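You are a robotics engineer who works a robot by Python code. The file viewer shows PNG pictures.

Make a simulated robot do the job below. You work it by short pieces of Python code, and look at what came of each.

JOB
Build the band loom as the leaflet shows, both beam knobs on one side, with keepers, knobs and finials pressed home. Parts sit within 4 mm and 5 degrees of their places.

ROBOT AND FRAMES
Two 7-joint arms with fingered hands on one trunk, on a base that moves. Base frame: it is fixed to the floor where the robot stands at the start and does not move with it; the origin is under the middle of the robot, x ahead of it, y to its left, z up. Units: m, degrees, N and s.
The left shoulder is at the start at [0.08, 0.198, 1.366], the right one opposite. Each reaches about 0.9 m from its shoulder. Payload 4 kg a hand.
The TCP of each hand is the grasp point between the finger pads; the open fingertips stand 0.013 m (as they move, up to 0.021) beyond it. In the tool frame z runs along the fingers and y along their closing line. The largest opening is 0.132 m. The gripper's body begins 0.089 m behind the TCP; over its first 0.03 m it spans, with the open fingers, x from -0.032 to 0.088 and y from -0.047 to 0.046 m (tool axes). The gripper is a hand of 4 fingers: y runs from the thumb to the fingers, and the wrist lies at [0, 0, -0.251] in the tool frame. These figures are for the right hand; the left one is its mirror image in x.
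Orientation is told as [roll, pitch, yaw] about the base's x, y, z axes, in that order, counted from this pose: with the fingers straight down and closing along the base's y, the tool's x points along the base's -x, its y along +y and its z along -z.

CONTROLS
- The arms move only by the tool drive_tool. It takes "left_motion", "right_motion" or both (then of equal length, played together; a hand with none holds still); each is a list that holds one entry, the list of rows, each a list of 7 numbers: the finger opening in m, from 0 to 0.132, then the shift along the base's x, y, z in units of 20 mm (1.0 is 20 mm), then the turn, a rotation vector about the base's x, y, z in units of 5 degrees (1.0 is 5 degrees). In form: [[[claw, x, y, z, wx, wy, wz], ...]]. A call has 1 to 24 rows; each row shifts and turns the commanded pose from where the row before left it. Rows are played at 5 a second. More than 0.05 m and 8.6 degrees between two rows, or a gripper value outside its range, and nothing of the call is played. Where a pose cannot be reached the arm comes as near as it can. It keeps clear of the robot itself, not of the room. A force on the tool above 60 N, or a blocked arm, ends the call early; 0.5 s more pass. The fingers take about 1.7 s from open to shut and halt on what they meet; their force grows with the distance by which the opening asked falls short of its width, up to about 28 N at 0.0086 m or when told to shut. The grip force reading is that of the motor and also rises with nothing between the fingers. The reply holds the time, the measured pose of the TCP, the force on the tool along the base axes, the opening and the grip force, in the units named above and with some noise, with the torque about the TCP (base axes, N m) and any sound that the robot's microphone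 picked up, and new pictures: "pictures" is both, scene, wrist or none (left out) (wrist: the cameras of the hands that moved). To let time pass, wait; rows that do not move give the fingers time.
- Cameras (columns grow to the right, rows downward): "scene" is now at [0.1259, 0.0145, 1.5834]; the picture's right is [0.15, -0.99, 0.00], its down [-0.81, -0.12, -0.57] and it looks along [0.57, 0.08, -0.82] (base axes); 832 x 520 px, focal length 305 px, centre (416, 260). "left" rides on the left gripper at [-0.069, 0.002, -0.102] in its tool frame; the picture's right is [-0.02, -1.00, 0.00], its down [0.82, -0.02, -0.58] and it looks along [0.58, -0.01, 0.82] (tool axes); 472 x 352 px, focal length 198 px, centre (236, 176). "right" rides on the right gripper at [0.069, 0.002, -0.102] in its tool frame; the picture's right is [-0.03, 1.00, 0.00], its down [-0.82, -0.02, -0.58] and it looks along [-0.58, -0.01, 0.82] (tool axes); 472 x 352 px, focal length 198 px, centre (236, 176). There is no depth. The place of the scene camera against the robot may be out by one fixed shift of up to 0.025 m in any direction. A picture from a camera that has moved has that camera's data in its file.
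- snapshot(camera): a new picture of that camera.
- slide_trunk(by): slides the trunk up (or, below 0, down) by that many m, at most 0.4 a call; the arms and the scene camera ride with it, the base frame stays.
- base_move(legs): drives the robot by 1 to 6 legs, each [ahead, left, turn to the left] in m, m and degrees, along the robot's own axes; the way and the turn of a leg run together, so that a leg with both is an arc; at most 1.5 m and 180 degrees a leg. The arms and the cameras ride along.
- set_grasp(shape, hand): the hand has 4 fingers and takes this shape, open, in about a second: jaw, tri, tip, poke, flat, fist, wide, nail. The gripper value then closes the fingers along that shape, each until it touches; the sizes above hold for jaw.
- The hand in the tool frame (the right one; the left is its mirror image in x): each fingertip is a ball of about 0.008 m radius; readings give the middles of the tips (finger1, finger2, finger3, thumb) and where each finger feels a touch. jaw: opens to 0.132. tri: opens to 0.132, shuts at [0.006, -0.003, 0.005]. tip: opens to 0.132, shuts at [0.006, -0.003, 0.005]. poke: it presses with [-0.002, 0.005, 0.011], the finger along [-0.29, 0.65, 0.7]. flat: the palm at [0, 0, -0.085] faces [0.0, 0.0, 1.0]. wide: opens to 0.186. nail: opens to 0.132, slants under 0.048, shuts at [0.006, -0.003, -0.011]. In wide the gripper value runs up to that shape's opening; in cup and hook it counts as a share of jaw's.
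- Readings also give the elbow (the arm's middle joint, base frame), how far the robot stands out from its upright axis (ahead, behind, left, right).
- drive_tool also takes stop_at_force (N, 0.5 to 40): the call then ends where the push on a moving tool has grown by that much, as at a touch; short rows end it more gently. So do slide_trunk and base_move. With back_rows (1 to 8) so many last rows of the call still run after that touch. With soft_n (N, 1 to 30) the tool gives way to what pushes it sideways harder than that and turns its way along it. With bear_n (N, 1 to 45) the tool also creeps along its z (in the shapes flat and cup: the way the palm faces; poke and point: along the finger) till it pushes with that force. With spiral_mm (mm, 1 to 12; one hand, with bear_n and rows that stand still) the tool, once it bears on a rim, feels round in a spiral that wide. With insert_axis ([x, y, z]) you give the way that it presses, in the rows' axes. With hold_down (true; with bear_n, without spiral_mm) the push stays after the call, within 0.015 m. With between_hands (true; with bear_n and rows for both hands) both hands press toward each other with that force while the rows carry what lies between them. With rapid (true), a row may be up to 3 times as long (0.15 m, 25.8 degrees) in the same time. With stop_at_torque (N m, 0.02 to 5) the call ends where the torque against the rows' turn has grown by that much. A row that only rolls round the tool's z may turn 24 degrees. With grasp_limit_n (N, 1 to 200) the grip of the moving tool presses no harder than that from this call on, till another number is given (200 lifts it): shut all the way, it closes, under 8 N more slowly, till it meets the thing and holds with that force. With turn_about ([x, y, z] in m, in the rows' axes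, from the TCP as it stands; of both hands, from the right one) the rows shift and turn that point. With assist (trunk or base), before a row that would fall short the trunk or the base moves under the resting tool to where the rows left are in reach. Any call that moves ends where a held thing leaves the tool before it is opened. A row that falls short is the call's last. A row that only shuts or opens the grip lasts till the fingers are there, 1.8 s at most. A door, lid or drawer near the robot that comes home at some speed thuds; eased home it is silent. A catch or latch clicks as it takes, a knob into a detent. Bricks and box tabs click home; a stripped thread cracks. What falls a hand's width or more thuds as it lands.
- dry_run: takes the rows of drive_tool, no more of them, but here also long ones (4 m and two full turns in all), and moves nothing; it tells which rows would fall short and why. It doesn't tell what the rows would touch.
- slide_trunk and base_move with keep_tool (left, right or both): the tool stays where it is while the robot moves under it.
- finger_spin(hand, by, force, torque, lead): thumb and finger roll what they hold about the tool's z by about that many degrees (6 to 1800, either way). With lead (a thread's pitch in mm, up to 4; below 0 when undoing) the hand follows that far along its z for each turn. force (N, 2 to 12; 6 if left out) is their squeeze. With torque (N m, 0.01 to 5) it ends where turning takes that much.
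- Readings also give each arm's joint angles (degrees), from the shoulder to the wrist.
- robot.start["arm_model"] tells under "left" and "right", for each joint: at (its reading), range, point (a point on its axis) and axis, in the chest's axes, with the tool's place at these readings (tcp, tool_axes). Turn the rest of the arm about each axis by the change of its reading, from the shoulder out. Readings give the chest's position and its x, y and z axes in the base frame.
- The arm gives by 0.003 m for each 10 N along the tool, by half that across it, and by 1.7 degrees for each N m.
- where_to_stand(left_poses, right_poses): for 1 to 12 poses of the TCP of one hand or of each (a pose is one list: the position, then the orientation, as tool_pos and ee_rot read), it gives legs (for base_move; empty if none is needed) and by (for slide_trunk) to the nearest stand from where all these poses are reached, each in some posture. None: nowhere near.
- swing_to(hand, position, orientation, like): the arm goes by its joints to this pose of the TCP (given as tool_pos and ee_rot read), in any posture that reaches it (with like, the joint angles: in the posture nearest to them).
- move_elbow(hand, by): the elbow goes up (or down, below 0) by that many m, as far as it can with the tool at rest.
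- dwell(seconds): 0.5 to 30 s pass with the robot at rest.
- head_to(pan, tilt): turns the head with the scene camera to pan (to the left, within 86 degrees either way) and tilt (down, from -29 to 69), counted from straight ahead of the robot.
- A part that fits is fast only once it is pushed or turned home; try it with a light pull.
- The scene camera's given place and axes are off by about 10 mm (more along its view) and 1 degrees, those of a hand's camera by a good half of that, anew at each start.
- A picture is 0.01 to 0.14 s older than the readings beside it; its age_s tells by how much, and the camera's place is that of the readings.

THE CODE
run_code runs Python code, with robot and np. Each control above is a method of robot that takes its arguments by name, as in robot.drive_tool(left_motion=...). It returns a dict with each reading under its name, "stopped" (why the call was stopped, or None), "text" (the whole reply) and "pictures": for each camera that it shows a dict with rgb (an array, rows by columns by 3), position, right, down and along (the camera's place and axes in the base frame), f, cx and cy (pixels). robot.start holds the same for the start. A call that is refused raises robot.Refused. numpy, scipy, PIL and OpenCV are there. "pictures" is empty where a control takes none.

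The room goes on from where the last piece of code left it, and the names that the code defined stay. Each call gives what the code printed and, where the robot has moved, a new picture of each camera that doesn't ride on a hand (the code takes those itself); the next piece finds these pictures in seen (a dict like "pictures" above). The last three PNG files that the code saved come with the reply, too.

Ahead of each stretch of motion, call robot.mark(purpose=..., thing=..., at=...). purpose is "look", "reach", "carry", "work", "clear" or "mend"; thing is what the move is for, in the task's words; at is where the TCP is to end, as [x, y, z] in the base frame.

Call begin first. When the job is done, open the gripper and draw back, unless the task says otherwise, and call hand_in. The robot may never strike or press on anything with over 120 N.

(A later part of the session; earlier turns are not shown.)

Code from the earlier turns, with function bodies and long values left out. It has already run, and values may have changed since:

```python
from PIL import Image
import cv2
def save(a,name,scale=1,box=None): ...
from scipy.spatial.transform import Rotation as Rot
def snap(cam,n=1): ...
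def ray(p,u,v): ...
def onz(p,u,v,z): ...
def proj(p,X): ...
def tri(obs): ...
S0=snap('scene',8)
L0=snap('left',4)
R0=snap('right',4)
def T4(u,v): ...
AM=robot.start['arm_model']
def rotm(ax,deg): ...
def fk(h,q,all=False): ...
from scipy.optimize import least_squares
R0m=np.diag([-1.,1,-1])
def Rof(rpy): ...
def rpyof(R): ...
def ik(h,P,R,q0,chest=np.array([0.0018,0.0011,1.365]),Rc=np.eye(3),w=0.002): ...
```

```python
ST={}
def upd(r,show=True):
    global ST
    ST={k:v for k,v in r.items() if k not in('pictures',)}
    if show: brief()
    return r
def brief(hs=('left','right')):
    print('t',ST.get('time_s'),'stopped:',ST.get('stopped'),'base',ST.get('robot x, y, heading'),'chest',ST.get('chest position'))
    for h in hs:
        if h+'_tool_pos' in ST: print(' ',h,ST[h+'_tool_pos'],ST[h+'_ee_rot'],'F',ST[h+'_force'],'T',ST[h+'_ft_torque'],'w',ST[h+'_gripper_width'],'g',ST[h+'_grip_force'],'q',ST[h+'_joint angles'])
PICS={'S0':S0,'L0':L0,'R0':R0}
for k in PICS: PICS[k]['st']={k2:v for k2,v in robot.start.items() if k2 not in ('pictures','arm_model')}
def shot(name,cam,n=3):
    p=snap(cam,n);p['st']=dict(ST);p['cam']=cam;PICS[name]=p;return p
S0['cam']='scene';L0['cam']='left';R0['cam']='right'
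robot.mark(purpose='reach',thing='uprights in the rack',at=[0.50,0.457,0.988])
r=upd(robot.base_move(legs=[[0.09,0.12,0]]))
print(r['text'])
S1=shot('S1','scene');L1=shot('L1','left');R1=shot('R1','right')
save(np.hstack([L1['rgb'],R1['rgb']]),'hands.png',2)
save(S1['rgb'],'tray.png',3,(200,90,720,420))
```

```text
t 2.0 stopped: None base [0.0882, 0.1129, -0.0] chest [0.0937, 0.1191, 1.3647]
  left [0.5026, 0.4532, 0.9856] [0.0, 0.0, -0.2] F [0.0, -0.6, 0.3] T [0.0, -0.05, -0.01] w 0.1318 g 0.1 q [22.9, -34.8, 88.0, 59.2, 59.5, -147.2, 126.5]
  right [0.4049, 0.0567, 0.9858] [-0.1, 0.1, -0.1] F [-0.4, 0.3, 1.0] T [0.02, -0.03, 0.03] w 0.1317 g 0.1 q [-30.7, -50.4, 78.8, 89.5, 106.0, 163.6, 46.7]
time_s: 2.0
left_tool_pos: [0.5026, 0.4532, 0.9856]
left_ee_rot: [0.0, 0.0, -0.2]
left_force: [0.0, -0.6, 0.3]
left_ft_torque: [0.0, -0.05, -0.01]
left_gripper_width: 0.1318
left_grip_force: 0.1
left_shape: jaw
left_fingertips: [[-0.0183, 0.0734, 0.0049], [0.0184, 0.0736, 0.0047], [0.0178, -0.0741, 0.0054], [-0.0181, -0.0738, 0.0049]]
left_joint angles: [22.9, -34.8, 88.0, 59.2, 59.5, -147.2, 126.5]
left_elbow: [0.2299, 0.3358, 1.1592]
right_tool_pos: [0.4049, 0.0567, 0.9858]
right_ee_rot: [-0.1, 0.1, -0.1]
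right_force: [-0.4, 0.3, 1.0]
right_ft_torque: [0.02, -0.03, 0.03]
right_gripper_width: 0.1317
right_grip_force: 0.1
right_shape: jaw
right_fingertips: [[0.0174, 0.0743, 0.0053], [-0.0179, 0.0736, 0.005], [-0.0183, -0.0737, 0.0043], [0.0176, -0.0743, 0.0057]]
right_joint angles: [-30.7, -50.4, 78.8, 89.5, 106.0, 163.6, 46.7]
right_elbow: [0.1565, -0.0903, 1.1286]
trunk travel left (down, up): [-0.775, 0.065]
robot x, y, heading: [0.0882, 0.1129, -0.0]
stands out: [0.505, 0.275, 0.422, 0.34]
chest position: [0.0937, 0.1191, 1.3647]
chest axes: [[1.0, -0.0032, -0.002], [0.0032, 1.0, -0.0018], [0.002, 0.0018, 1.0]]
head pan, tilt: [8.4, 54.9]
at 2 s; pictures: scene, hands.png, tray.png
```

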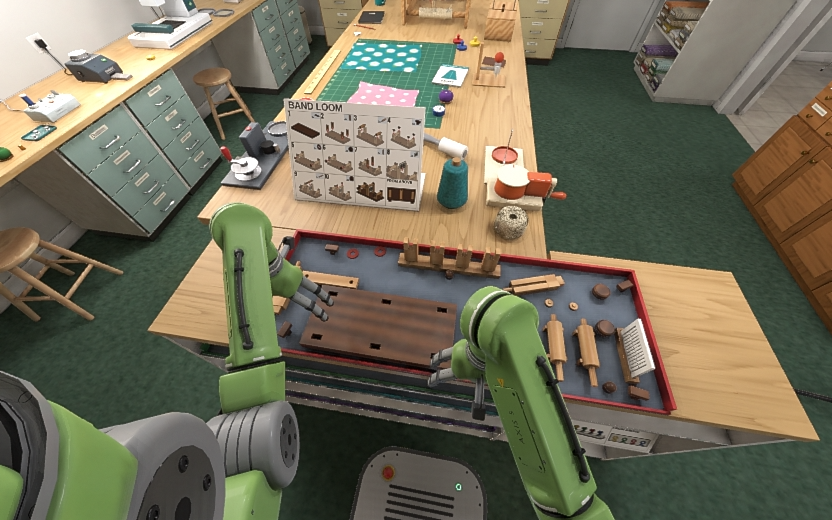

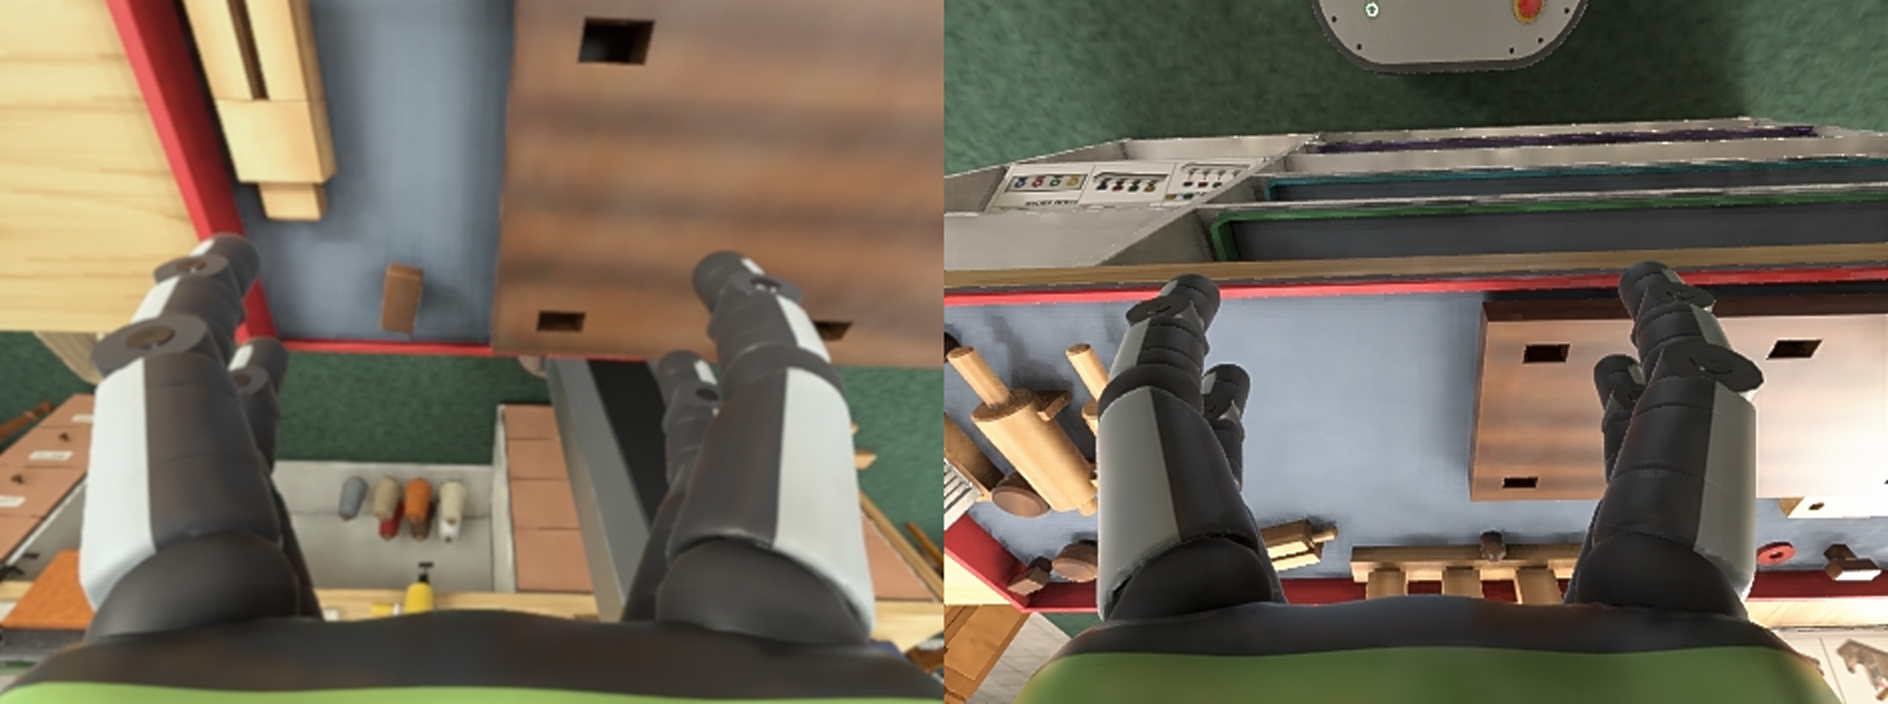

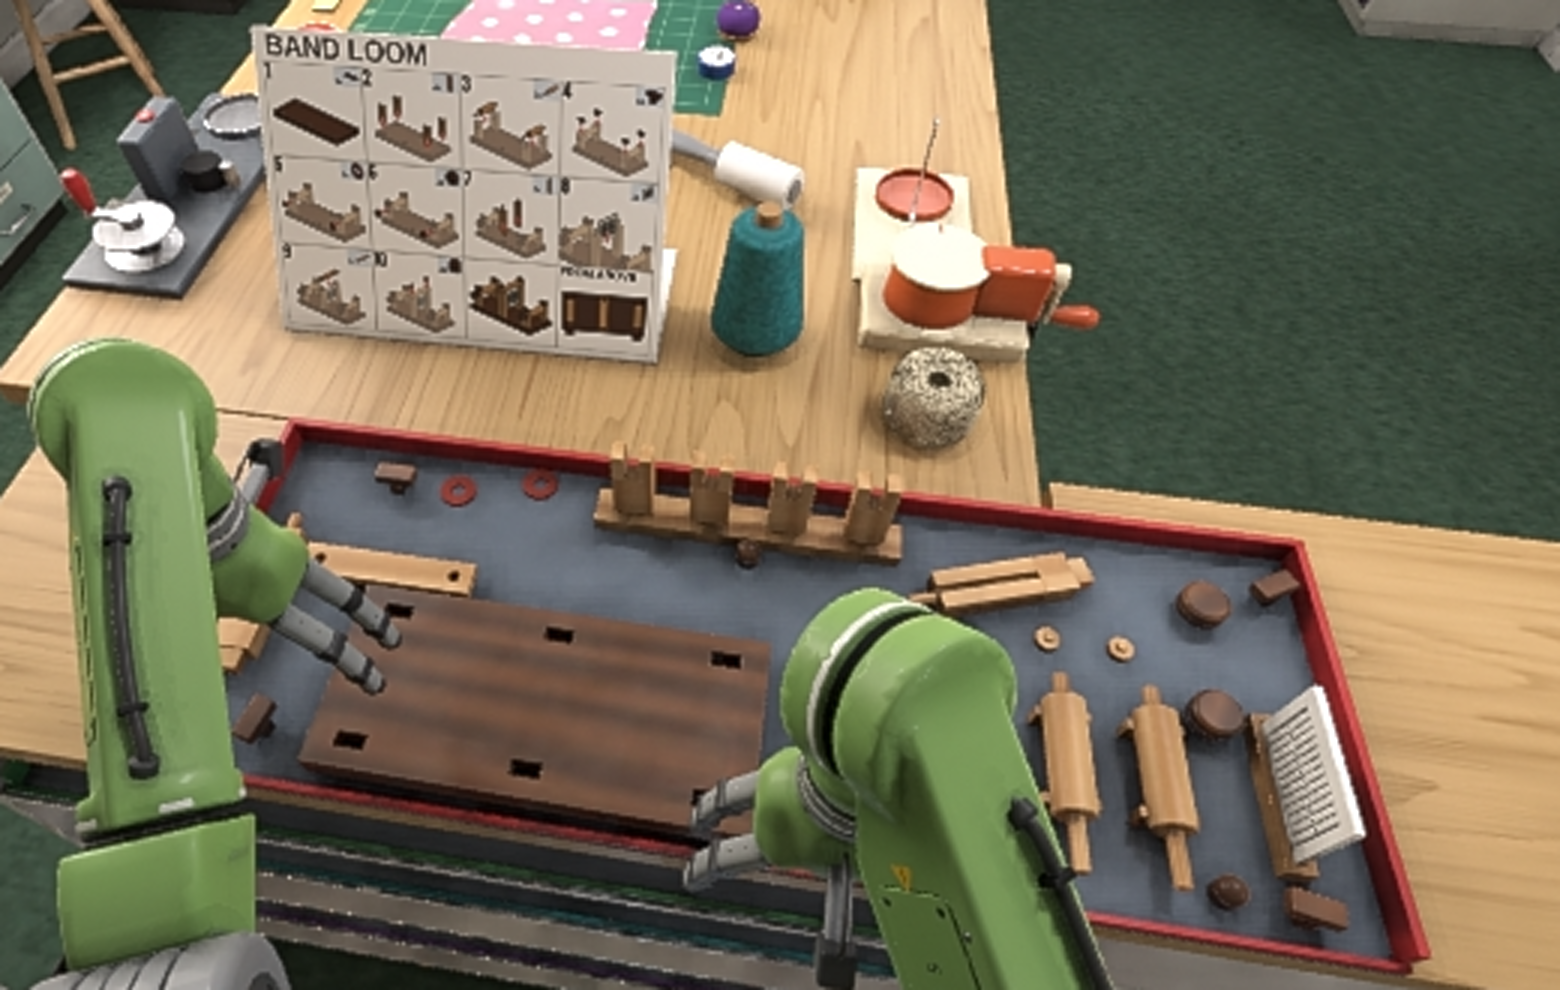

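```python
def L8(u,v): return 255+u/8,75+v/8
def T3(u,v): return 200+u/3,90+v/3
cs=[tri([(S0,*L8(*a)),(S1,*T3(*b))]) for a,b in [((57,55),(252,28)),((1100,122),(676,54)),((1085,903),(657,361)),((162,826),(284,328))]]
print(cs)
C=np.array([c[0] for c in cs])
def headcam(pan,tilt,pos):
    R=rotm([0,0,1],pan)@rotm([0,1,0],tilt)
    return dict(position=np.array(pos),along=R[:,0],right=-R[:,1],down=-R[:,2],f=305,cx=416,cy=260)
print(S1['position'])
best=[]
for pan in range(-40,70,5):
    for tilt in range(-10,70,3):
        uv=proj(headcam(pan,tilt,S1['position']),C)
        if (uv>5).all() and (uv[:,0]<827).all() and (uv[:,1]<515).all():
            best.append((round(cv2.contourArea(uv.astype(np.float32))),pan,tilt))
print(sorted(best)[::-1][:12],cv2.contourArea(proj(S1,C).astype(np.float32)))
save(S1['rgb'],'leaf.png',9,(280,95,430,215))
```

```text
[(array([1.0819, 0.6594, 1.1057]), [0.0008, 0.0008]), (array([1.0855, 0.2293, 1.1095]), [0.0007, 0.0007]), (array([0.9285, 0.223 , 0.8502]), [0.0006, 0.0006]), (array([0.9372, 0.6621, 0.8317]), [0.0015, 0.0015])]
[0.2191 0.1324 1.5832]
[(27339, -30, 32), (26692, -25, 23), (26179, -25, 68), (26122, -30, 35), (25991, 65, 23), (25644, 65, 68), (25548, -20, 17), (25192, -30, 38), (25012, -25, 26), (24602, -25, 65), (24516, -30, 41), (24400, -30, 56)] 13362.542025278788
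at 2 s; pictures: leaf.png
```

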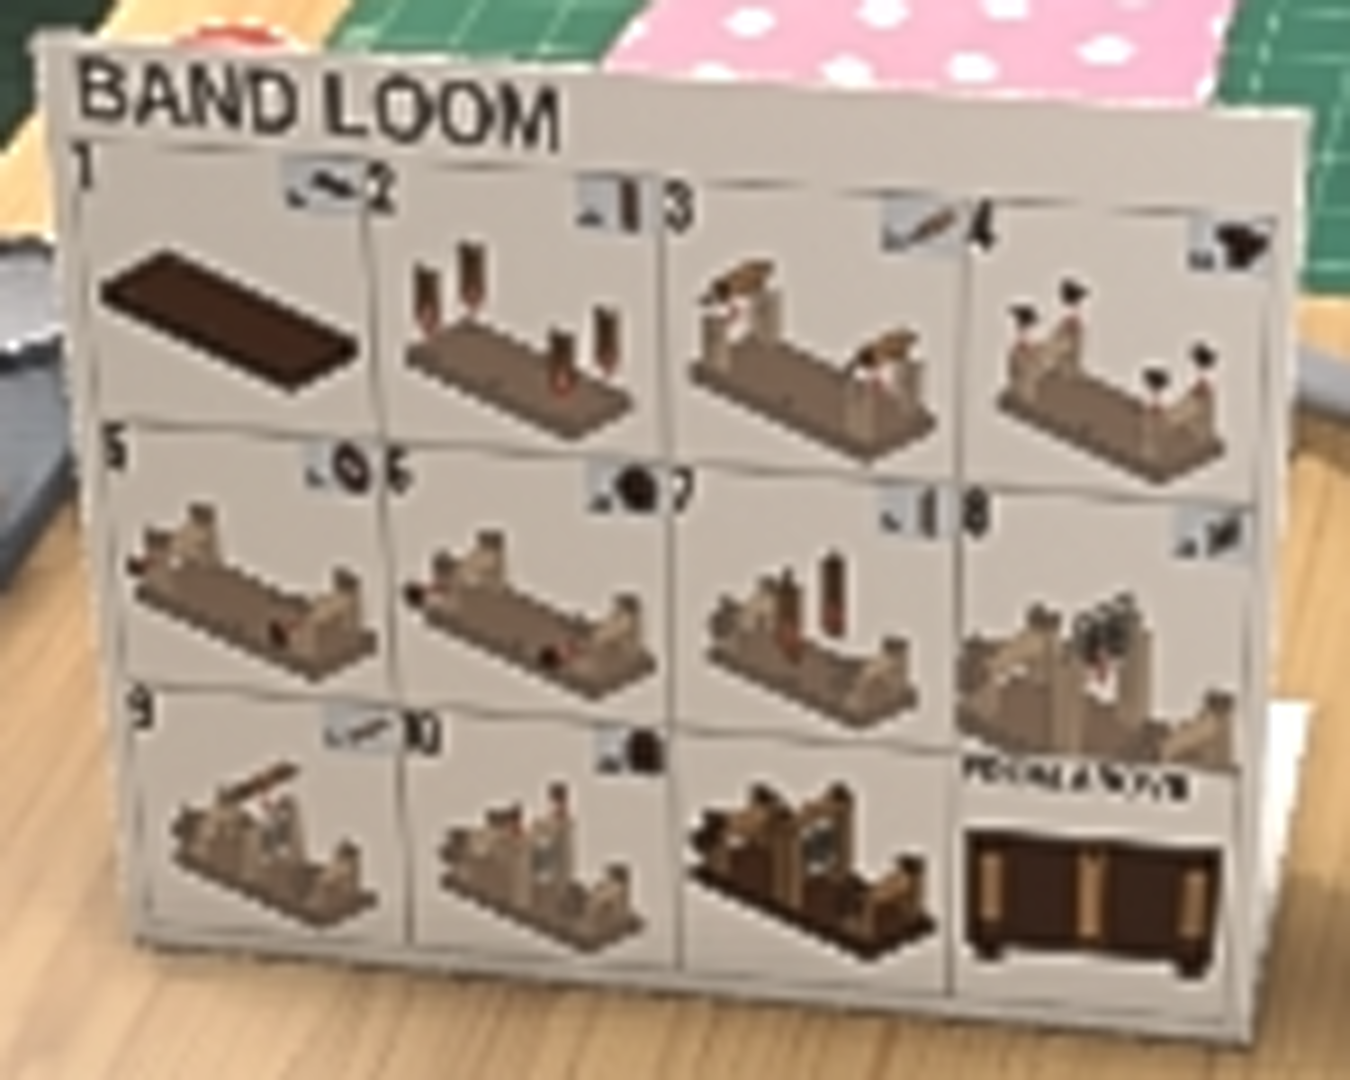

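```python
robot.mark(purpose='look',thing='leaflet and parts',at=ST['left_tool_pos'])
r=upd(robot.head_to(pan=-22,tilt=66))
S2=shot('S2','scene',6)
def rectify(p,C,W,H):
    uv=proj(p,C).astype(np.float32)
    M=cv2.getPerspectiveTransform(uv,np.float32([[40,40],[W-40,40],[W-40,H-40],[40,H-40]]))
    return cv2.warpPerspective(p['rgb'],M,(W,H),flags=cv2.INTER_LANCZOS4)
Image.fromarray(rectify(S2,C,1600,1150)).save('leaf.png')
```

```text
t 3.3 stopped: None base [0.088, 0.1127, -0.0] chest [0.0923, 0.1163, 1.3651]
  left [0.5017, 0.4514, 0.9877] [0.1, -0.1, -0.2] F [0.8, 0.2, -0.1] T [0.01, 0.03, 0.0] w 0.1318 g 0.1 q [22.9, -34.8, 88.0, 59.2, 59.4, -147.2, 126.5]
  right [0.4047, 0.0551, 0.9875] [-0.1, 0.1, -0.1] F [0.9, 1.1, 0.1] T [-0.03, -0.02, 0.01] w 0.1317 g 0.1 q [-30.6, -50.3, 78.8, 89.5, 106.1, 163.6, 46.7]
at 3 s; pictures: scene, leaf.png
```

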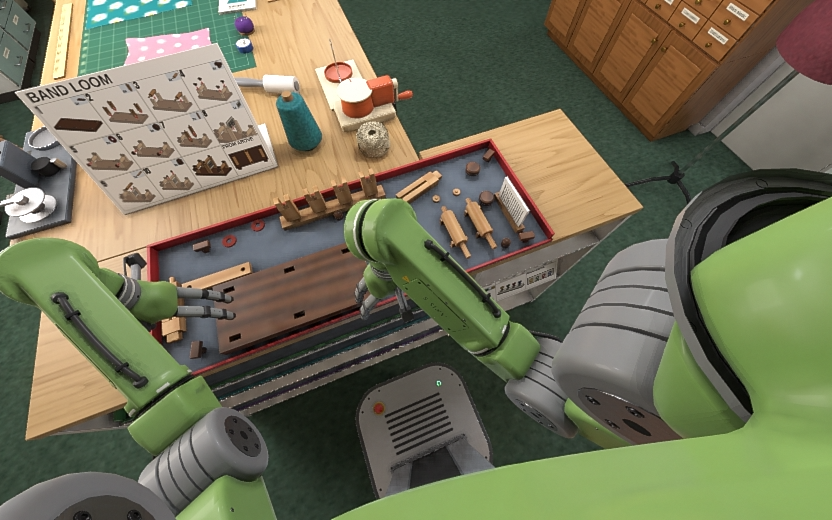

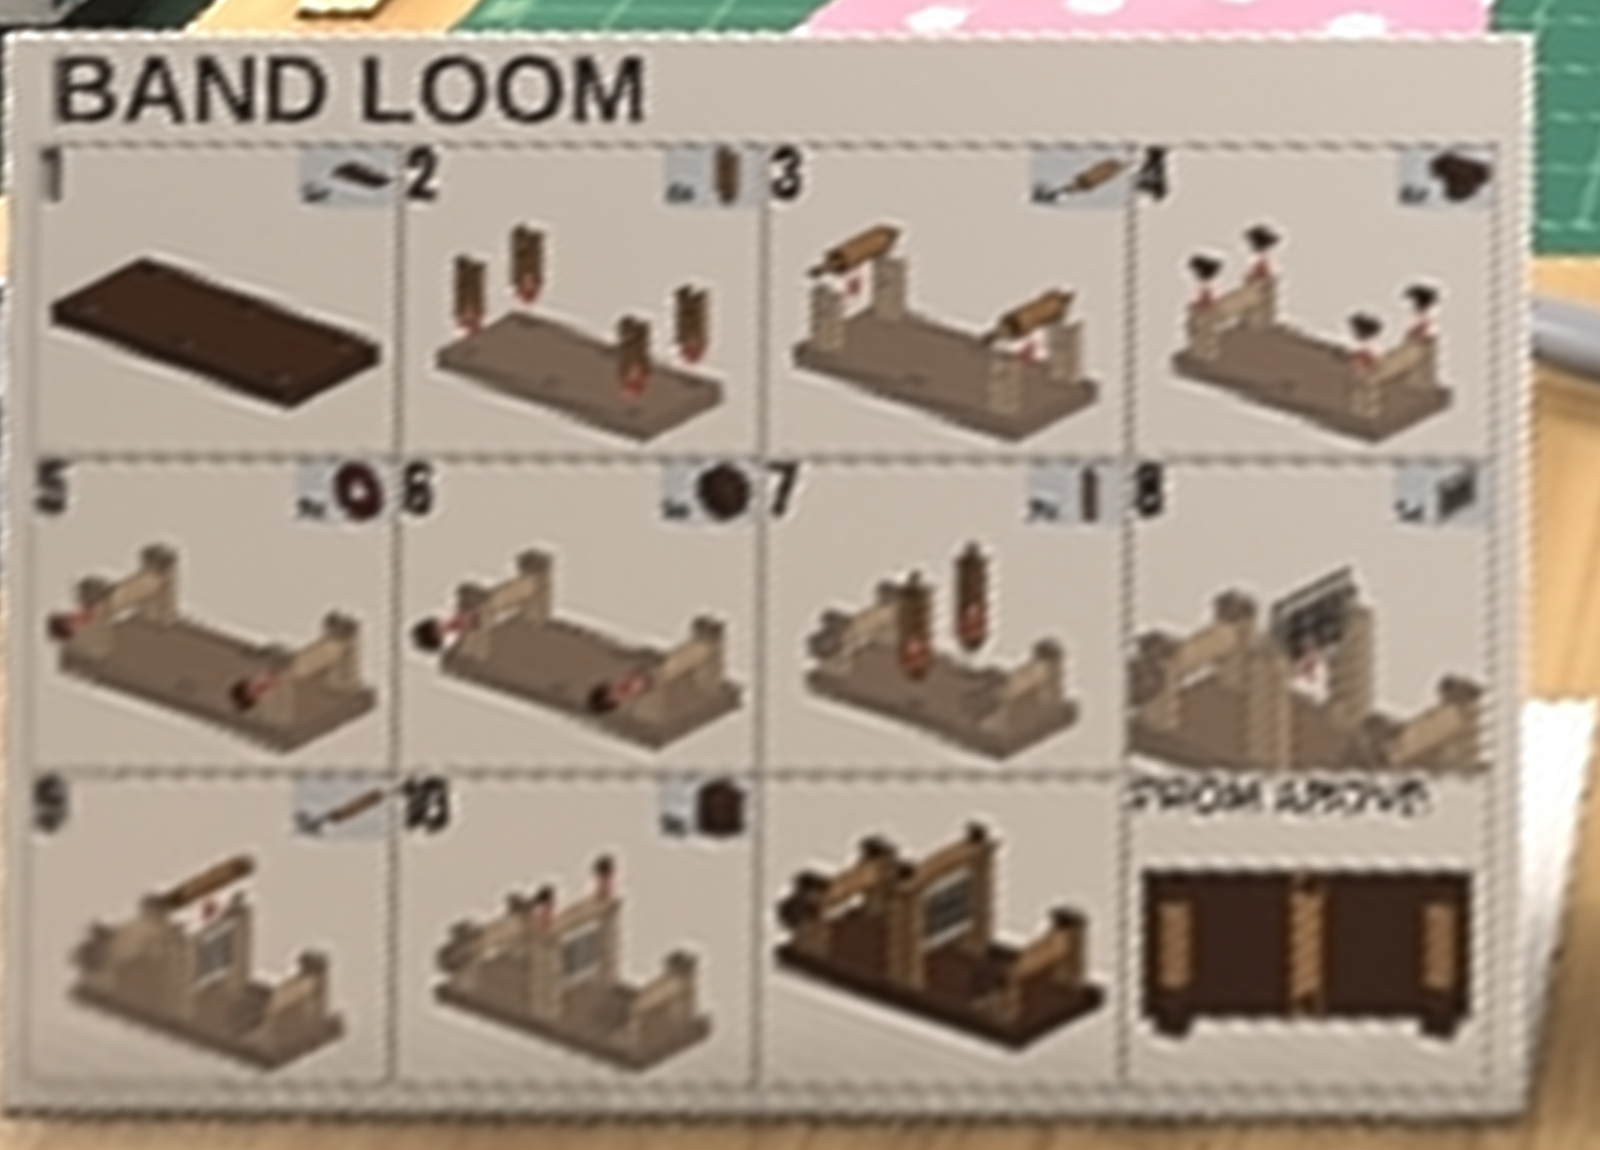

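```python
from PIL import ImageDraw
def crop(p,box,s,pts=None,lines=None,grid=10,gain=1.0):
    a=p['rgb'] if isinstance(p,dict) else p
    x0,y0,x1,y1=[int(round(b)) for b in box]
    M=np.array([[s,0,(0.5-x0)*s-0.5],[0,s,(0.5-y0)*s-0.5]],float)
    im=cv2.warpAffine(a,M,(int((x1-x0)*s),int((y1-y0)*s)),flags=cv2.INTER_CUBIC)
    if gain!=1: im=(255*(im/255.)**(1/gain)).astype(np.uint8)
    I=Image.fromarray(im);d=ImageDraw.Draw(I)
    # continuous pixel coordinates: pixel i covers i..i+1
    f=lambda uv:((uv[0]-x0)*s,(uv[1]-y0)*s)
    if grid:
        for u in range(-(-x0//grid)*grid,x1,grid):
            d.line([((u-x0)*s,0),((u-x0)*s,8)],fill=(255,255,0));d.text(((u-x0)*s+2,8),str(u),fill=(255,255,0))
            for v in range(-(-y0//grid)*grid,y1,grid): d.ellipse([(u-x0)*s-1,(v-y0)*s-1,(u-x0)*s+1,(v-y0)*s+1],fill=(0,255,255))
        for v in range(-(-y0//grid)*grid,y1,grid):
            d.line([(0,(v-y0)*s),(8,(v-y0)*s)],fill=(255,255,0));d.text((10,(v-y0)*s-5),str(v),fill=(255,255,0))
    for L in (lines or []): d.line([f(q) for q in L],fill=(0,255,0),width=1)
    for q in (pts if pts is not None else []):
        x,y=f(q);d.line([(x-4,y),(x+4,y)],fill=(255,0,255));d.line([(x,y-4),(x,y+4)],fill=(255,0,255))
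    return I
def sheet(ims,name,cols=2):
    w=max(i.width for i in ims);h=max(i.height for i in ims);rows=-(-len(ims)//cols)
    S=Image.new('RGB',(w*cols,h*rows))
    for k,i in enumerate(ims): S.paste(i,((k%cols)*w,(k//cols)*h))
    S.save(name)
# automatic matches between the scene pictures
sift=cv2.SIFT_create(contrastThreshold=0.02)
def feats(p,up=2):
    g=cv2.cvtColor(p['rgb'],cv2.COLOR_RGB2GRAY);g=cv2.resize(g,None,fx=up,fy=up,interpolation=cv2.INTER_CUBIC)
    k,d=sift.detectAndCompute(g,None)
    return (np.array([x.pt for x in k])+0.5-0.25)/up,d
def match(a,b,ratio=0.7):
    ka,da=feats(a);kb,db=feats(b)
    m=cv2.BFMatcher().knnMatch(da,db,k=2)
    return np.array([np.r_[ka[x.queryIdx],kb[x.trainIdx]] for x,y in m if x.distance<ratio*y.distance])
M01=match(S0,S1);M12=match(S1,S2);M02=match(S0,S2)
print(len(M01),len(M12),len(M02))
crop(S1,(390,230,520,290),12).save('a.png')
crop(R1,(190,130,472,320),6).save('b.png')
crop(S1,(270,265,470,375),8).save('c.png')
```

```text
1556 592 522
at 3 s; pictures: a.png, b.png, c.png
```

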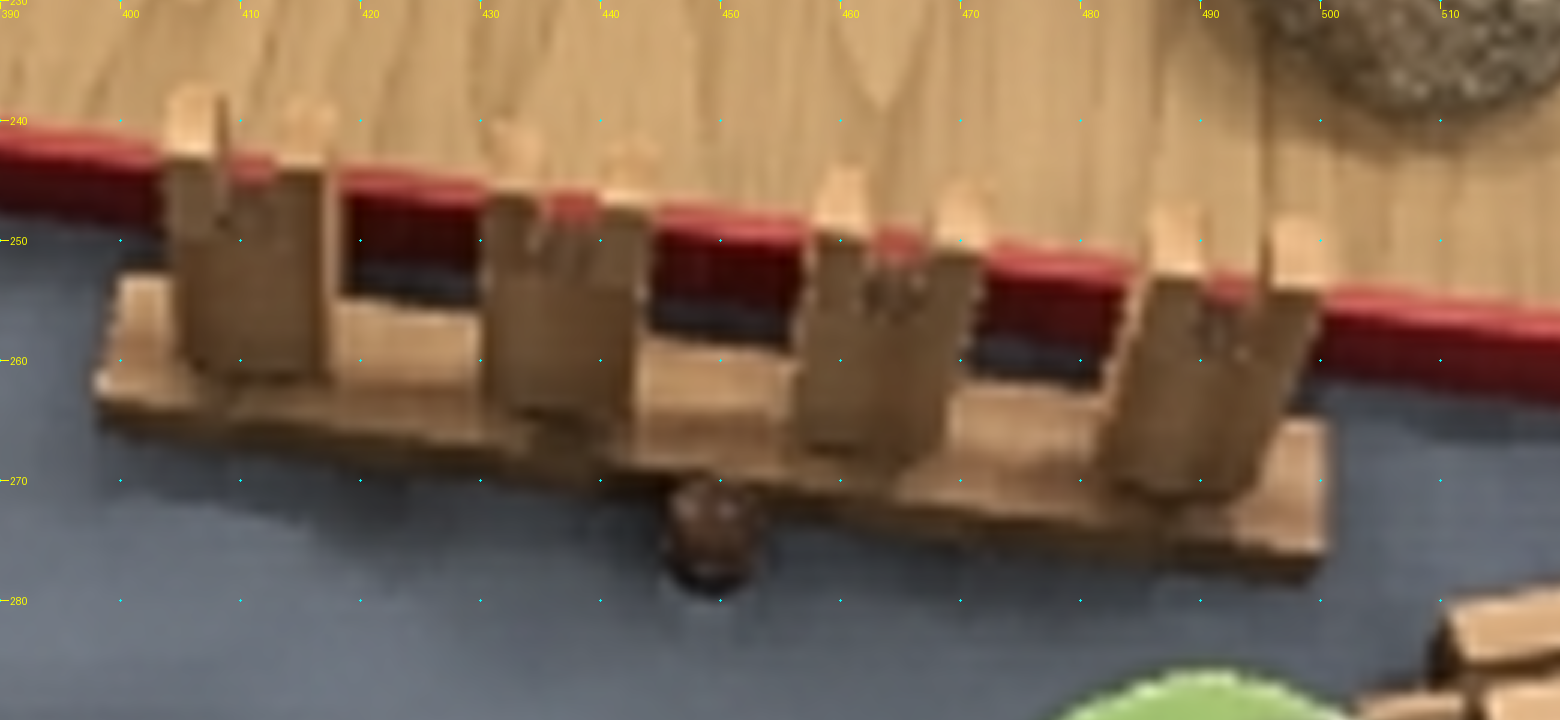

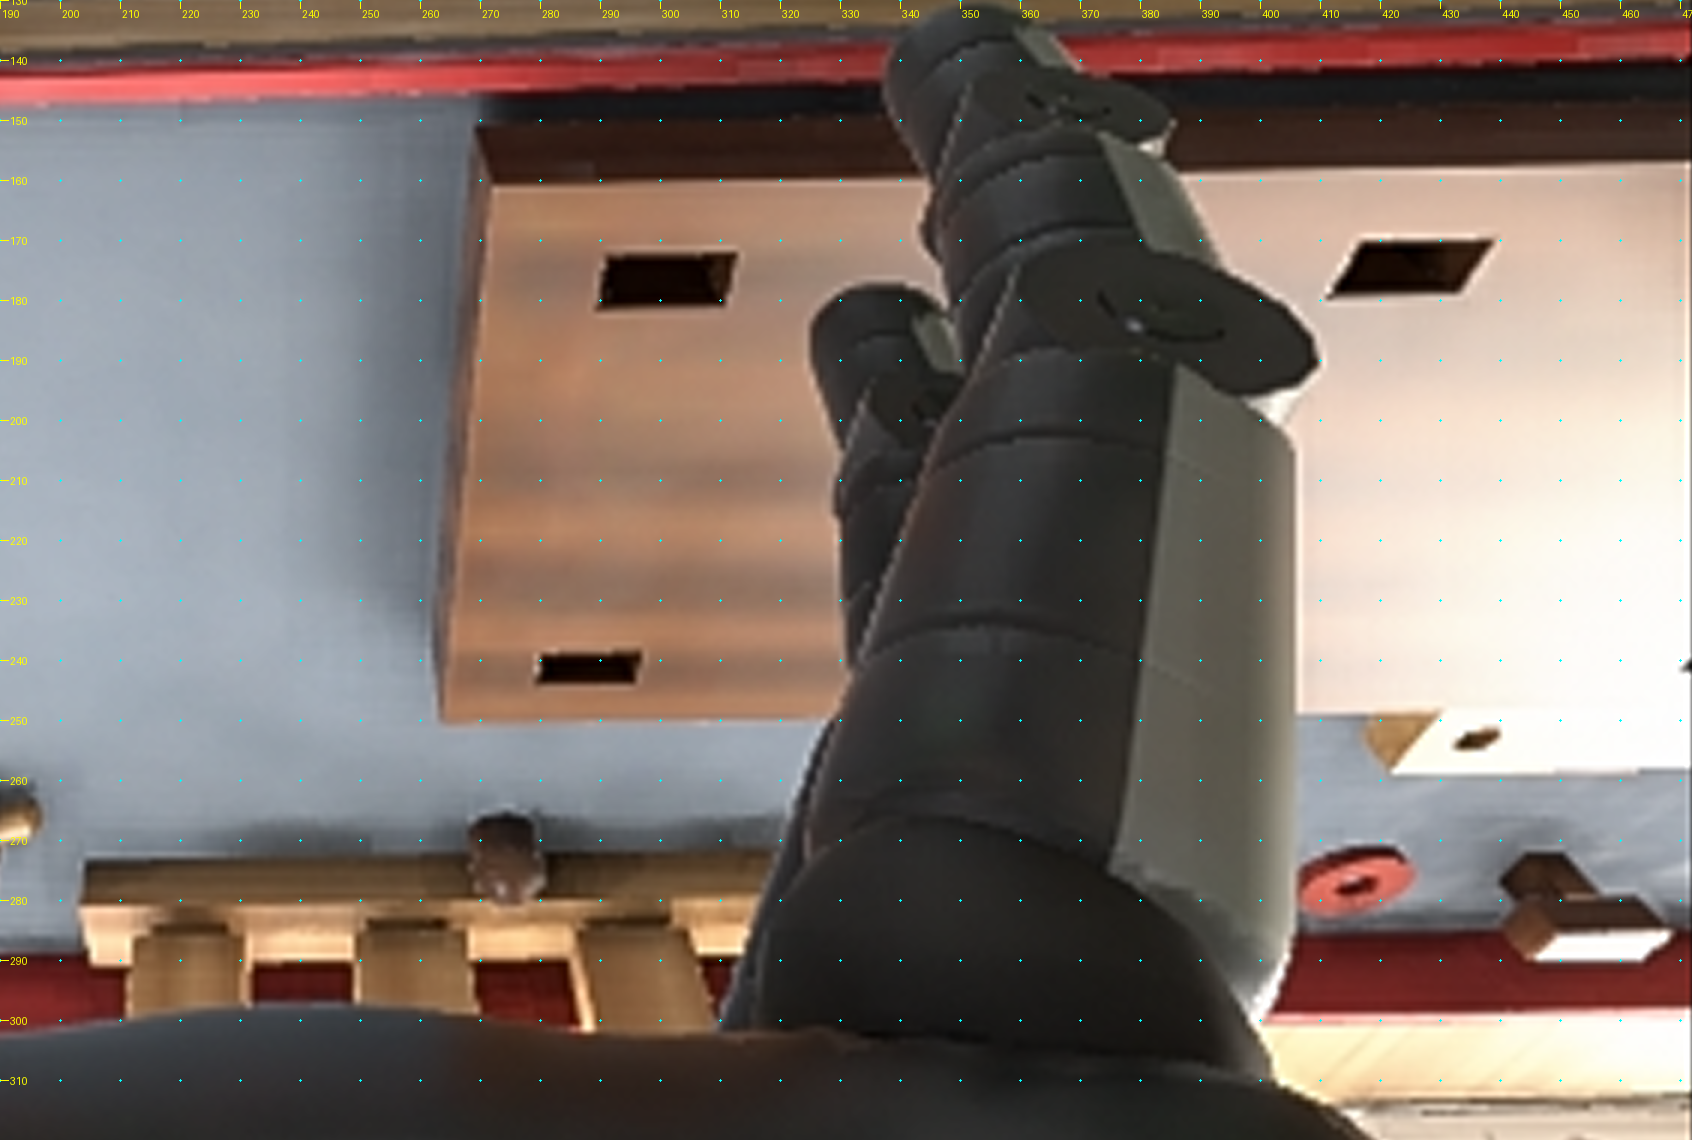

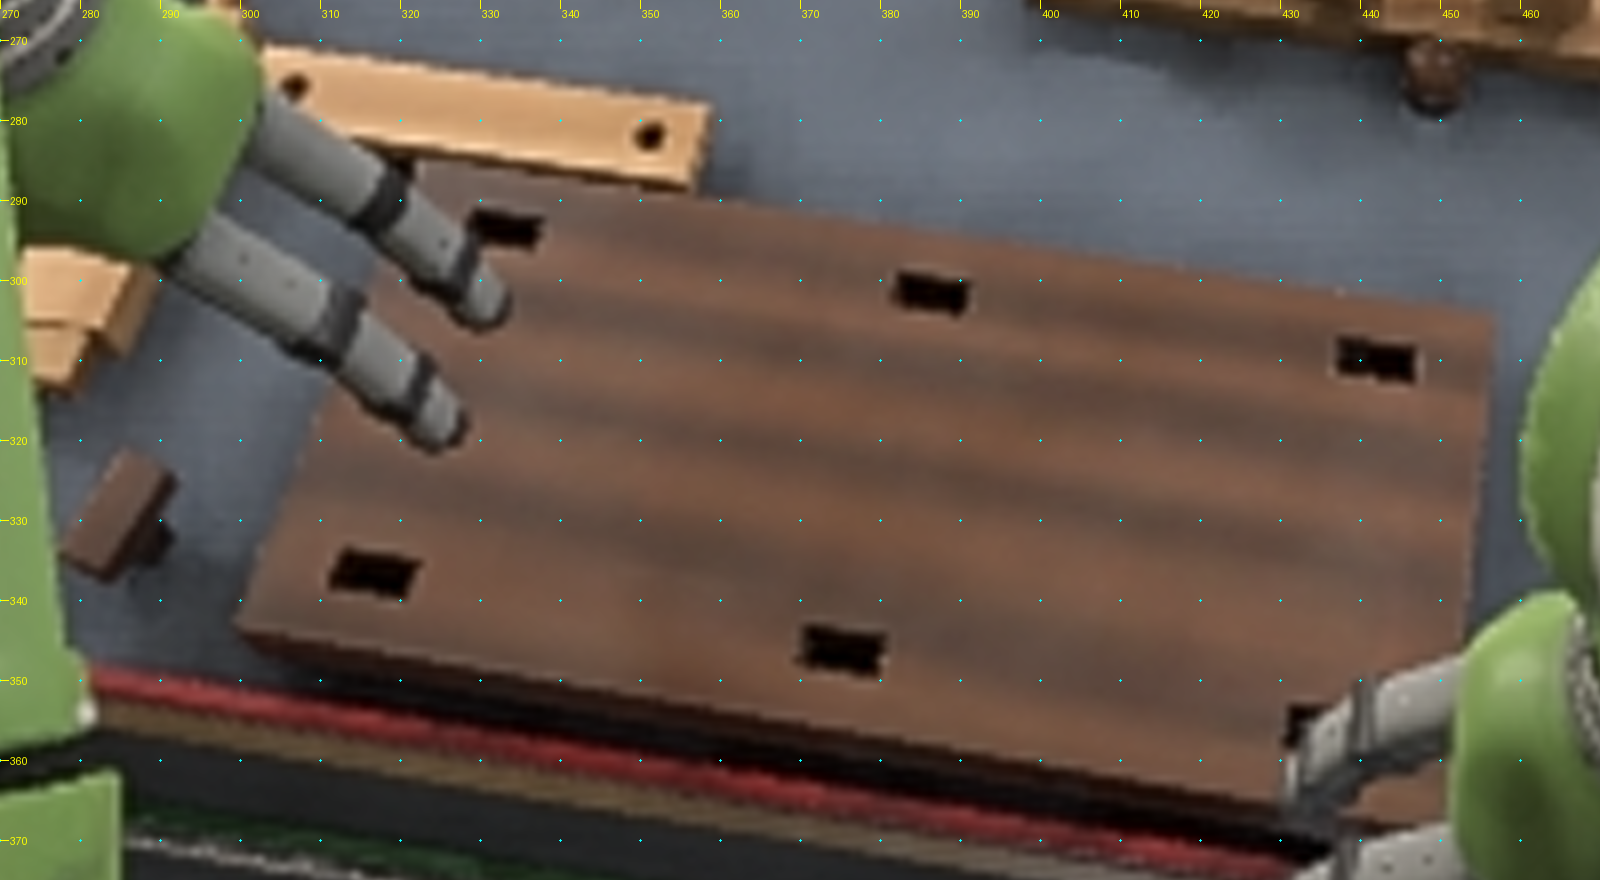

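```python
CAL={'scene':np.zeros(11),'left':np.zeros(11),'right':np.zeros(11)}  # rot3, trans3, shift3, df, k1
def cam(p,cal=None):
    c=(cal or CAL)[p['cam']]
    R=np.stack([p['right'],p['down'],p['along']],1)
    U,_,Vt=np.linalg.svd(R);R=U@Vt
    o=np.array(p['position'])+R@c[3:6]+c[6:9]
    return o,R@Rot.from_rotvec(c[:3]).as_matrix(),p['f']*(1+c[9]),c[10]
def proj(p,X,cal=None):
    o,R,f,k=cam(p,cal);Y=(np.asarray(X,float)-o)@R;xy=Y[...,:2]/Y[...,2:]
    xy=xy*(1+k*(xy**2).sum(-1,keepdims=True))
    return xy*f+[p['cx'],p['cy']]
def rays(p,uv,cal=None):
    o,R,f,k=cam(p,cal);xd=(np.asarray(uv,float)-[p['cx'],p['cy']])/f;xy=xd
    for i in range(5 if k else 0): xy=xd/(1+k*(xy**2).sum(-1,keepdims=True))
    d=np.concatenate([xy,np.ones_like(xy[...,:1])],-1)@R.T
    return o,d/np.linalg.norm(d,axis=-1,keepdims=True)
def ray(p,u,v): return rays(p,[u,v])
def blob(p,u,v,r=9,ry=None):
    ry=ry or r
    g=p['rgb'].astype(float)[...,0];x0,y0=max(0,int(u-r)),max(0,int(v-ry))
    a=g[y0:int(v+ry)+1,x0:int(u+r)+1];up=6
    b=cv2.resize(a,None,fx=up,fy=up,interpolation=cv2.INTER_LINEAR)
    border=np.median(np.r_[a[0],a[-1],a[:,0],a[:,-1]]);th=(border+np.percentile(a,6))/2
    n,lab,st,ce=cv2.connectedComponentsWithStats((b<th).astype(np.uint8))
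    k=1+np.argmax(st[1:,4]);ys,xs=np.nonzero(lab==k)
    hull=cv2.convexHull(np.c_[xs,ys].astype(np.float32));m=cv2.moments(hull)
    return np.array([x0+(m['m10']/m['m00']+.5)/up,y0+(m['m01']/m['m00']+.5)/up])
OBS=[]  # (point, picture, u, v, sigma)
def ob(pic,sig=0.5,**kw):
    for k,uv in kw.items(): OBS.append((k,pic,float(uv[0]),float(uv[1]),sig))
ob('S0',.3,mFL=blob(S0,*T4(373,273),8,5),mFM=blob(S0,*T4(569,301),8,5),mFR=blob(S0,*T4(772,329),8,5),mNR=blob(S0,*T4(734,486),8,5))
ob('S1',.3,mFM=blob(S1,386.5,301.5,8,5),mFR=blob(S1,442,310,8,5),mNL=blob(S1,316.5,336.7,8,5),mNM=blob(S1,375.3,346.2,8,5))
ob('S1',.5,bFR=(456.8,304.4),bNL=(299.3,342.8),barR=(351.2,282.0),barL=(306.8,275.6),rackNR=(500.6,275.9))
ob('S2',.3,mFM=blob(S2,289,269,8,6),mNM=blob(S2,299,314,8,6))
ob('R1',.5,mNR=blob(R1,301,177,16,8),mNM=blob(R1,425,174.5,17,8),mFR=blob(R1,288,241,12,6),bFR=(263.6,250.3),bNR=(272,160.8),barR=(436.2,253.2),wash1=(416,277),rackNR=(203.2,280.8))
ob('L0',.6,mNL=blob(L0,148.5,52,22,14),mNM=blob(L0,329.5,60,22,14),bNL=(112.3,80.5))
ob('L1',.6,mFL=blob(L1,308,21,24,16),mNL=blob(L1,280.5,161,16,8))
ob('R0',.6,mFR=blob(R0,430,272.7,11,5),wash1=(446.6,297.6),wash2=(407,302.5),tan2=(172,285))
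ob('S0',.5,wash1=(325.5,225.3),wash2=(350.7,223.6),tan2=(525.3,270.7),bFR=(416.8,268.1))
ob('S1',.5,wash1=(352.9,253.6),wash2=(379.9,251.5),tan2=(573.5,306.3))
PAIRS=[('S0','S1',M01),('S1','S2',M12),('S0','S2',M02)]
def epi(a,b,M,cal=None):
    oa,da=rays(PICS[a],M[:,:2],cal);ob_,db=rays(PICS[b],M[:,2:],cal)
    t=ob_-oa;n=np.cross(t,da);n/=np.linalg.norm(n,axis=1,keepdims=True)
    return (n*db).sum(1)*PICS[b]['f']
PAIRS=[(a,b,M[(abs(epi(a,b,M))<6)&(np.linalg.norm(M[:,:2]-M[:,2:],axis=1)>3)][::2]) for a,b,M in PAIRS if (a,b)!=('S1','S2')]
PTS={}
def ba(extra=None,free_k=True,verbose=True):
    names=sorted({o[0] for o in OBS})
    for n in names:
        if n not in PTS:
            oo=[(PICS[o[1]],o[2],o[3]) for o in OBS if o[0]==n]
            PTS[n]=tri(oo)[0] if len(oo)>1 else onz(*oo[0],0.87)
    cs=['scene','left','right']
    e=0.003 if free_k else 1e-6
    sig={'scene':np.r_[[.015]*3,.008,.008,.012,[.012]*3,e,e],'left':np.r_[[.01]*3,.004,.004,.006,[1e-6]*3,e,e]};sig['right']=sig['left']
    byp={}
    for o in OBS: byp.setdefault(o[1],[]).append(o)
    def unpack(x):
        cal={c:x[11*i:11*i+11]*sig[c] for i,c in enumerate(cs)}
        return cal,{n:x[33+3*i:36+3*i]*.01 for i,n in enumerate(names)}
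    def f(x):
        cal,P=unpack(x);r=[x[:33]]
        for pn,os_ in byp.items():
            r.append(((proj(PICS[pn],[P[o[0]] for o in os_],cal)-[o[2:4] for o in os_])/np.array([[o[4]] for o in os_])).ravel())
        for a,b,M in PAIRS: r.append(epi(a,b,M,cal)/0.7)
        if extra: r.append(np.array(extra(P,cal),float))
        return np.concatenate(r)
    x0=np.r_[np.concatenate([CAL[c]/sig[c] for c in cs]),np.concatenate([PTS[n]*100 for n in names])]
    s=least_squares(f,x0,loss='soft_l1',f_scale=1.5,max_nfev=60)
    cal,P=unpack(s.x);CAL.update(cal);PTS.update(P)
    cov=np.linalg.pinv(s.jac.T@s.jac);sd=np.sqrt(np.diag(cov))
    if verbose:
        for i,c in enumerate(cs): print(c,'rot deg',np.degrees(CAL[c][:3]),'mm',CAL[c][3:9]*1000,CAL[c][9:],'\n    sd',(sd[11*i:11*i+11]*sig[c]*np.r_[[57.3]*3,[1000]*6,1,1]).round(3))
        for i,n in enumerate(names): print(n,P[n],(sd[33+3*i:36+3*i]*10).round(1),[(o[1],(proj(PICS[o[1]],P[n])-o[2:4]).round(1).tolist()) for o in OBS if o[0]==n])
        for a,b,M in PAIRS: print(a,b,len(M),np.median(abs(epi(a,b,M))))
def flat(P,cal):
    z=np.array([P[n][2] for n in P if n[:2] in('mF','mN','bF','bN')]);return (z-z.mean())/0.0003
ba(flat)
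```

```text
scene rot deg [ 1.0567 -0.8734 -0.6273] mm [-0.2022 -2.8661 -0.5886  9.4888 -1.7409  3.576 ] [ 0.0087 -0.0025] 
    sd [0.117 0.064 0.079 2.864 4.03  7.103 3.547 4.081 7.946 0.005 0.002]
left rot deg [ 0.1174  0.1142 -0.5051] mm [-1.2659 -1.3749  2.262   0.      0.     -0.    ] [0.     0.0001] 
    sd [0.518 0.486 0.323 3.107 3.502 3.673 0.001 0.001 0.001 0.003 0.003]
right rot deg [ 0.3326 -0.2097  0.0115] mm [-1.0978 -0.4583 -4.6165 -0.     -0.      0.    ] [-0.0001 -0.0001] 
    sd [0.295 0.289 0.173 3.082 3.318 3.929 0.001 0.001 0.001 0.003 0.003]
bFR [0.6011 0.0915 0.9082] [3.6 3.2 3.9] [('S1', [0.2, 0.1]), ('R1', [0.2, 0.0]), ('S0', [0.1, -0.0])]
bNL [0.445  0.4405 0.9082] [3.4 3.3 3.9] [('S1', [-0.2, 0.3]), ('L0', [0.1, -0.2])]
bNR [0.4423 0.0927 0.9082] [3.4 3.1 3.9] [('R1', [-0.0, -0.0])]
barL [0.9424 0.7821 0.357 ] [3.9 3.8 2.6] [('S1', [-0.0, 0.0])]
barR [0.6282 0.3719 0.8996] [3.9 3.5 4.6] [('S1', [0.0, -0.0]), ('R1', [0.0, -0.0])]
mFL [0.5819 0.4049 0.9082] [3.4 3.1 3.9] [('S0', [-0.1, 0.1]), ('L1', [0.1, -0.1])]
mFM [0.5811 0.2654 0.9082] [3.5 3.1 3.9] [('S0', [-0.1, 0.0]), ('S1', [0.1, 0.0]), ('S2', [-0.0, -0.0])]
mFR [0.5801 0.1267 0.9082] [3.5 3.1 3.9] [('S0', [-0.2, 0.1]), ('S1', [-0.0, 0.0]), ('R1', [0.2, -0.1]), ('R0', [-81.6, 0.5])]
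mNL [0.466  0.406  0.9081] [3.4 3.1 3.9] [('S1', [-0.0, -0.1]), ('L0', [-0.2, 0.2]), ('L1', [0.3, -0.2])]
mNM [0.4655 0.266  0.9082] [3.4 3.1 3.9] [('S1', [0.1, -0.0]), ('S2', [0.1, -0.1]), ('R1', [0.1, 0.1]), ('L0', [-0.2, 0.1])]
mNR [0.4641 0.127  0.9082] [3.4 3.1 3.9] [('S0', [-0.1, -0.1]), ('R1', [-0.1, -0.1])]
rackNR [ 0.7118 -0.0174  0.896 ] [4.6 3.4 4.8] [('S1', [0.0, 0.0]), ('R1', [0.0, 0.0])]
tan2 [ 0.6537 -0.2015  0.8876] [4.2 3.5 4.9] [('R0', [-0.1, 0.0]), ('S0', [-0.0, 0.1]), ('S1', [-0.1, -0.1])]
wash1 [0.7306 0.3999 0.8843] [4.4 3.6 5.3] [('R1', [-0.0, 0.2]), ('R0', [-0.1, -0.1]), ('S0', [-0.1, 0.1]), ('S1', [-0.1, 0.0])]
wash2 [0.7518 0.3241 0.8837] [4.6 3.5 5.5] [('R0', [0.6, -0.6]), ('S0', [0.3, -0.1]), ('S1', [0.3, -0.2])]
S0 S1 482 0.16210985080530815
S0 S2 168 0.203908505414643
at 3 s; pictures: none, as the robot has not moved
```

```python
OBS=[(('mFM',)+o[1:] if o[:2]==('mFR','R0') else o) for o in OBS if o[0]!='barL']
CAMT={'left':np.array([-0.069,0.002,-0.102]),'right':np.array([0.069,0.002,-0.102])}
def tool(h,st=None):
    st=st or ST;return np.array(st[h+'_tool_pos']),Rof(st[h+'_ee_rot'])
for n in ['L0','L1','R0','R1']:
    p=PICS[n];P,R=tool(p['cam'],p['st'])
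    print(n,R.T@(p['position']-P),R.T@p['right'],R.T@p['down'],R.T@p['along'])
def sphere_outline(p,C,r,n=40):
    o=cam(p)[0];d=C-o;D=np.linalg.norm(d);d/=D
    a=np.cross(d,[0.3,0.5,0.81]);a/=np.linalg.norm(a);b=np.cross(d,a)
    rr=r*np.sqrt(1-(r/D)**2);cc=C-d*r*r/D;t=np.linspace(0,2*np.pi,n+1)[:,None]
    return proj(p,cc+rr*(np.cos(t)*a+np.sin(t)*b))
ims=[]
for n in ['L0','R0']:
    p=PICS[n];h=p['cam'];P,R=tool(h,p['st']);tips=np.array(p['st'][h+'_fingertips'])@R.T+P
    ls=[sphere_outline(p,c,0.008) for c in tips]
    ims+=[crop(p,(80,105,180,215),7,lines=ls,gain=1.6),crop(p,(300,105,400,215),7,lines=ls,gain=1.6)]
sheet(ims,'a.png')
```

```text
L0 [-0.0681  0.0003 -0.1027] [-0.0244 -0.9997 -0.0009] [ 0.8171 -0.0195 -0.5762] [ 0.576  -0.0148  0.8173]
L1 [-0.0688  0.0008 -0.1045] [-0.0243 -0.9997  0.0004] [ 0.8158 -0.02   -0.578 ] [ 0.5779 -0.0137  0.816 ]
R0 [ 0.0689  0.003  -0.1027] [-0.0258  0.9997 -0.0011] [-0.8156 -0.0217 -0.5782] [-0.578  -0.0139  0.8159]
R1 [ 0.0691  0.0021 -0.1036] [-0.0275  0.9996 -0.0007] [-0.8169 -0.0229 -0.5763] [-0.5761 -0.0154  0.8172]
at 3 s; pictures: a.png
```

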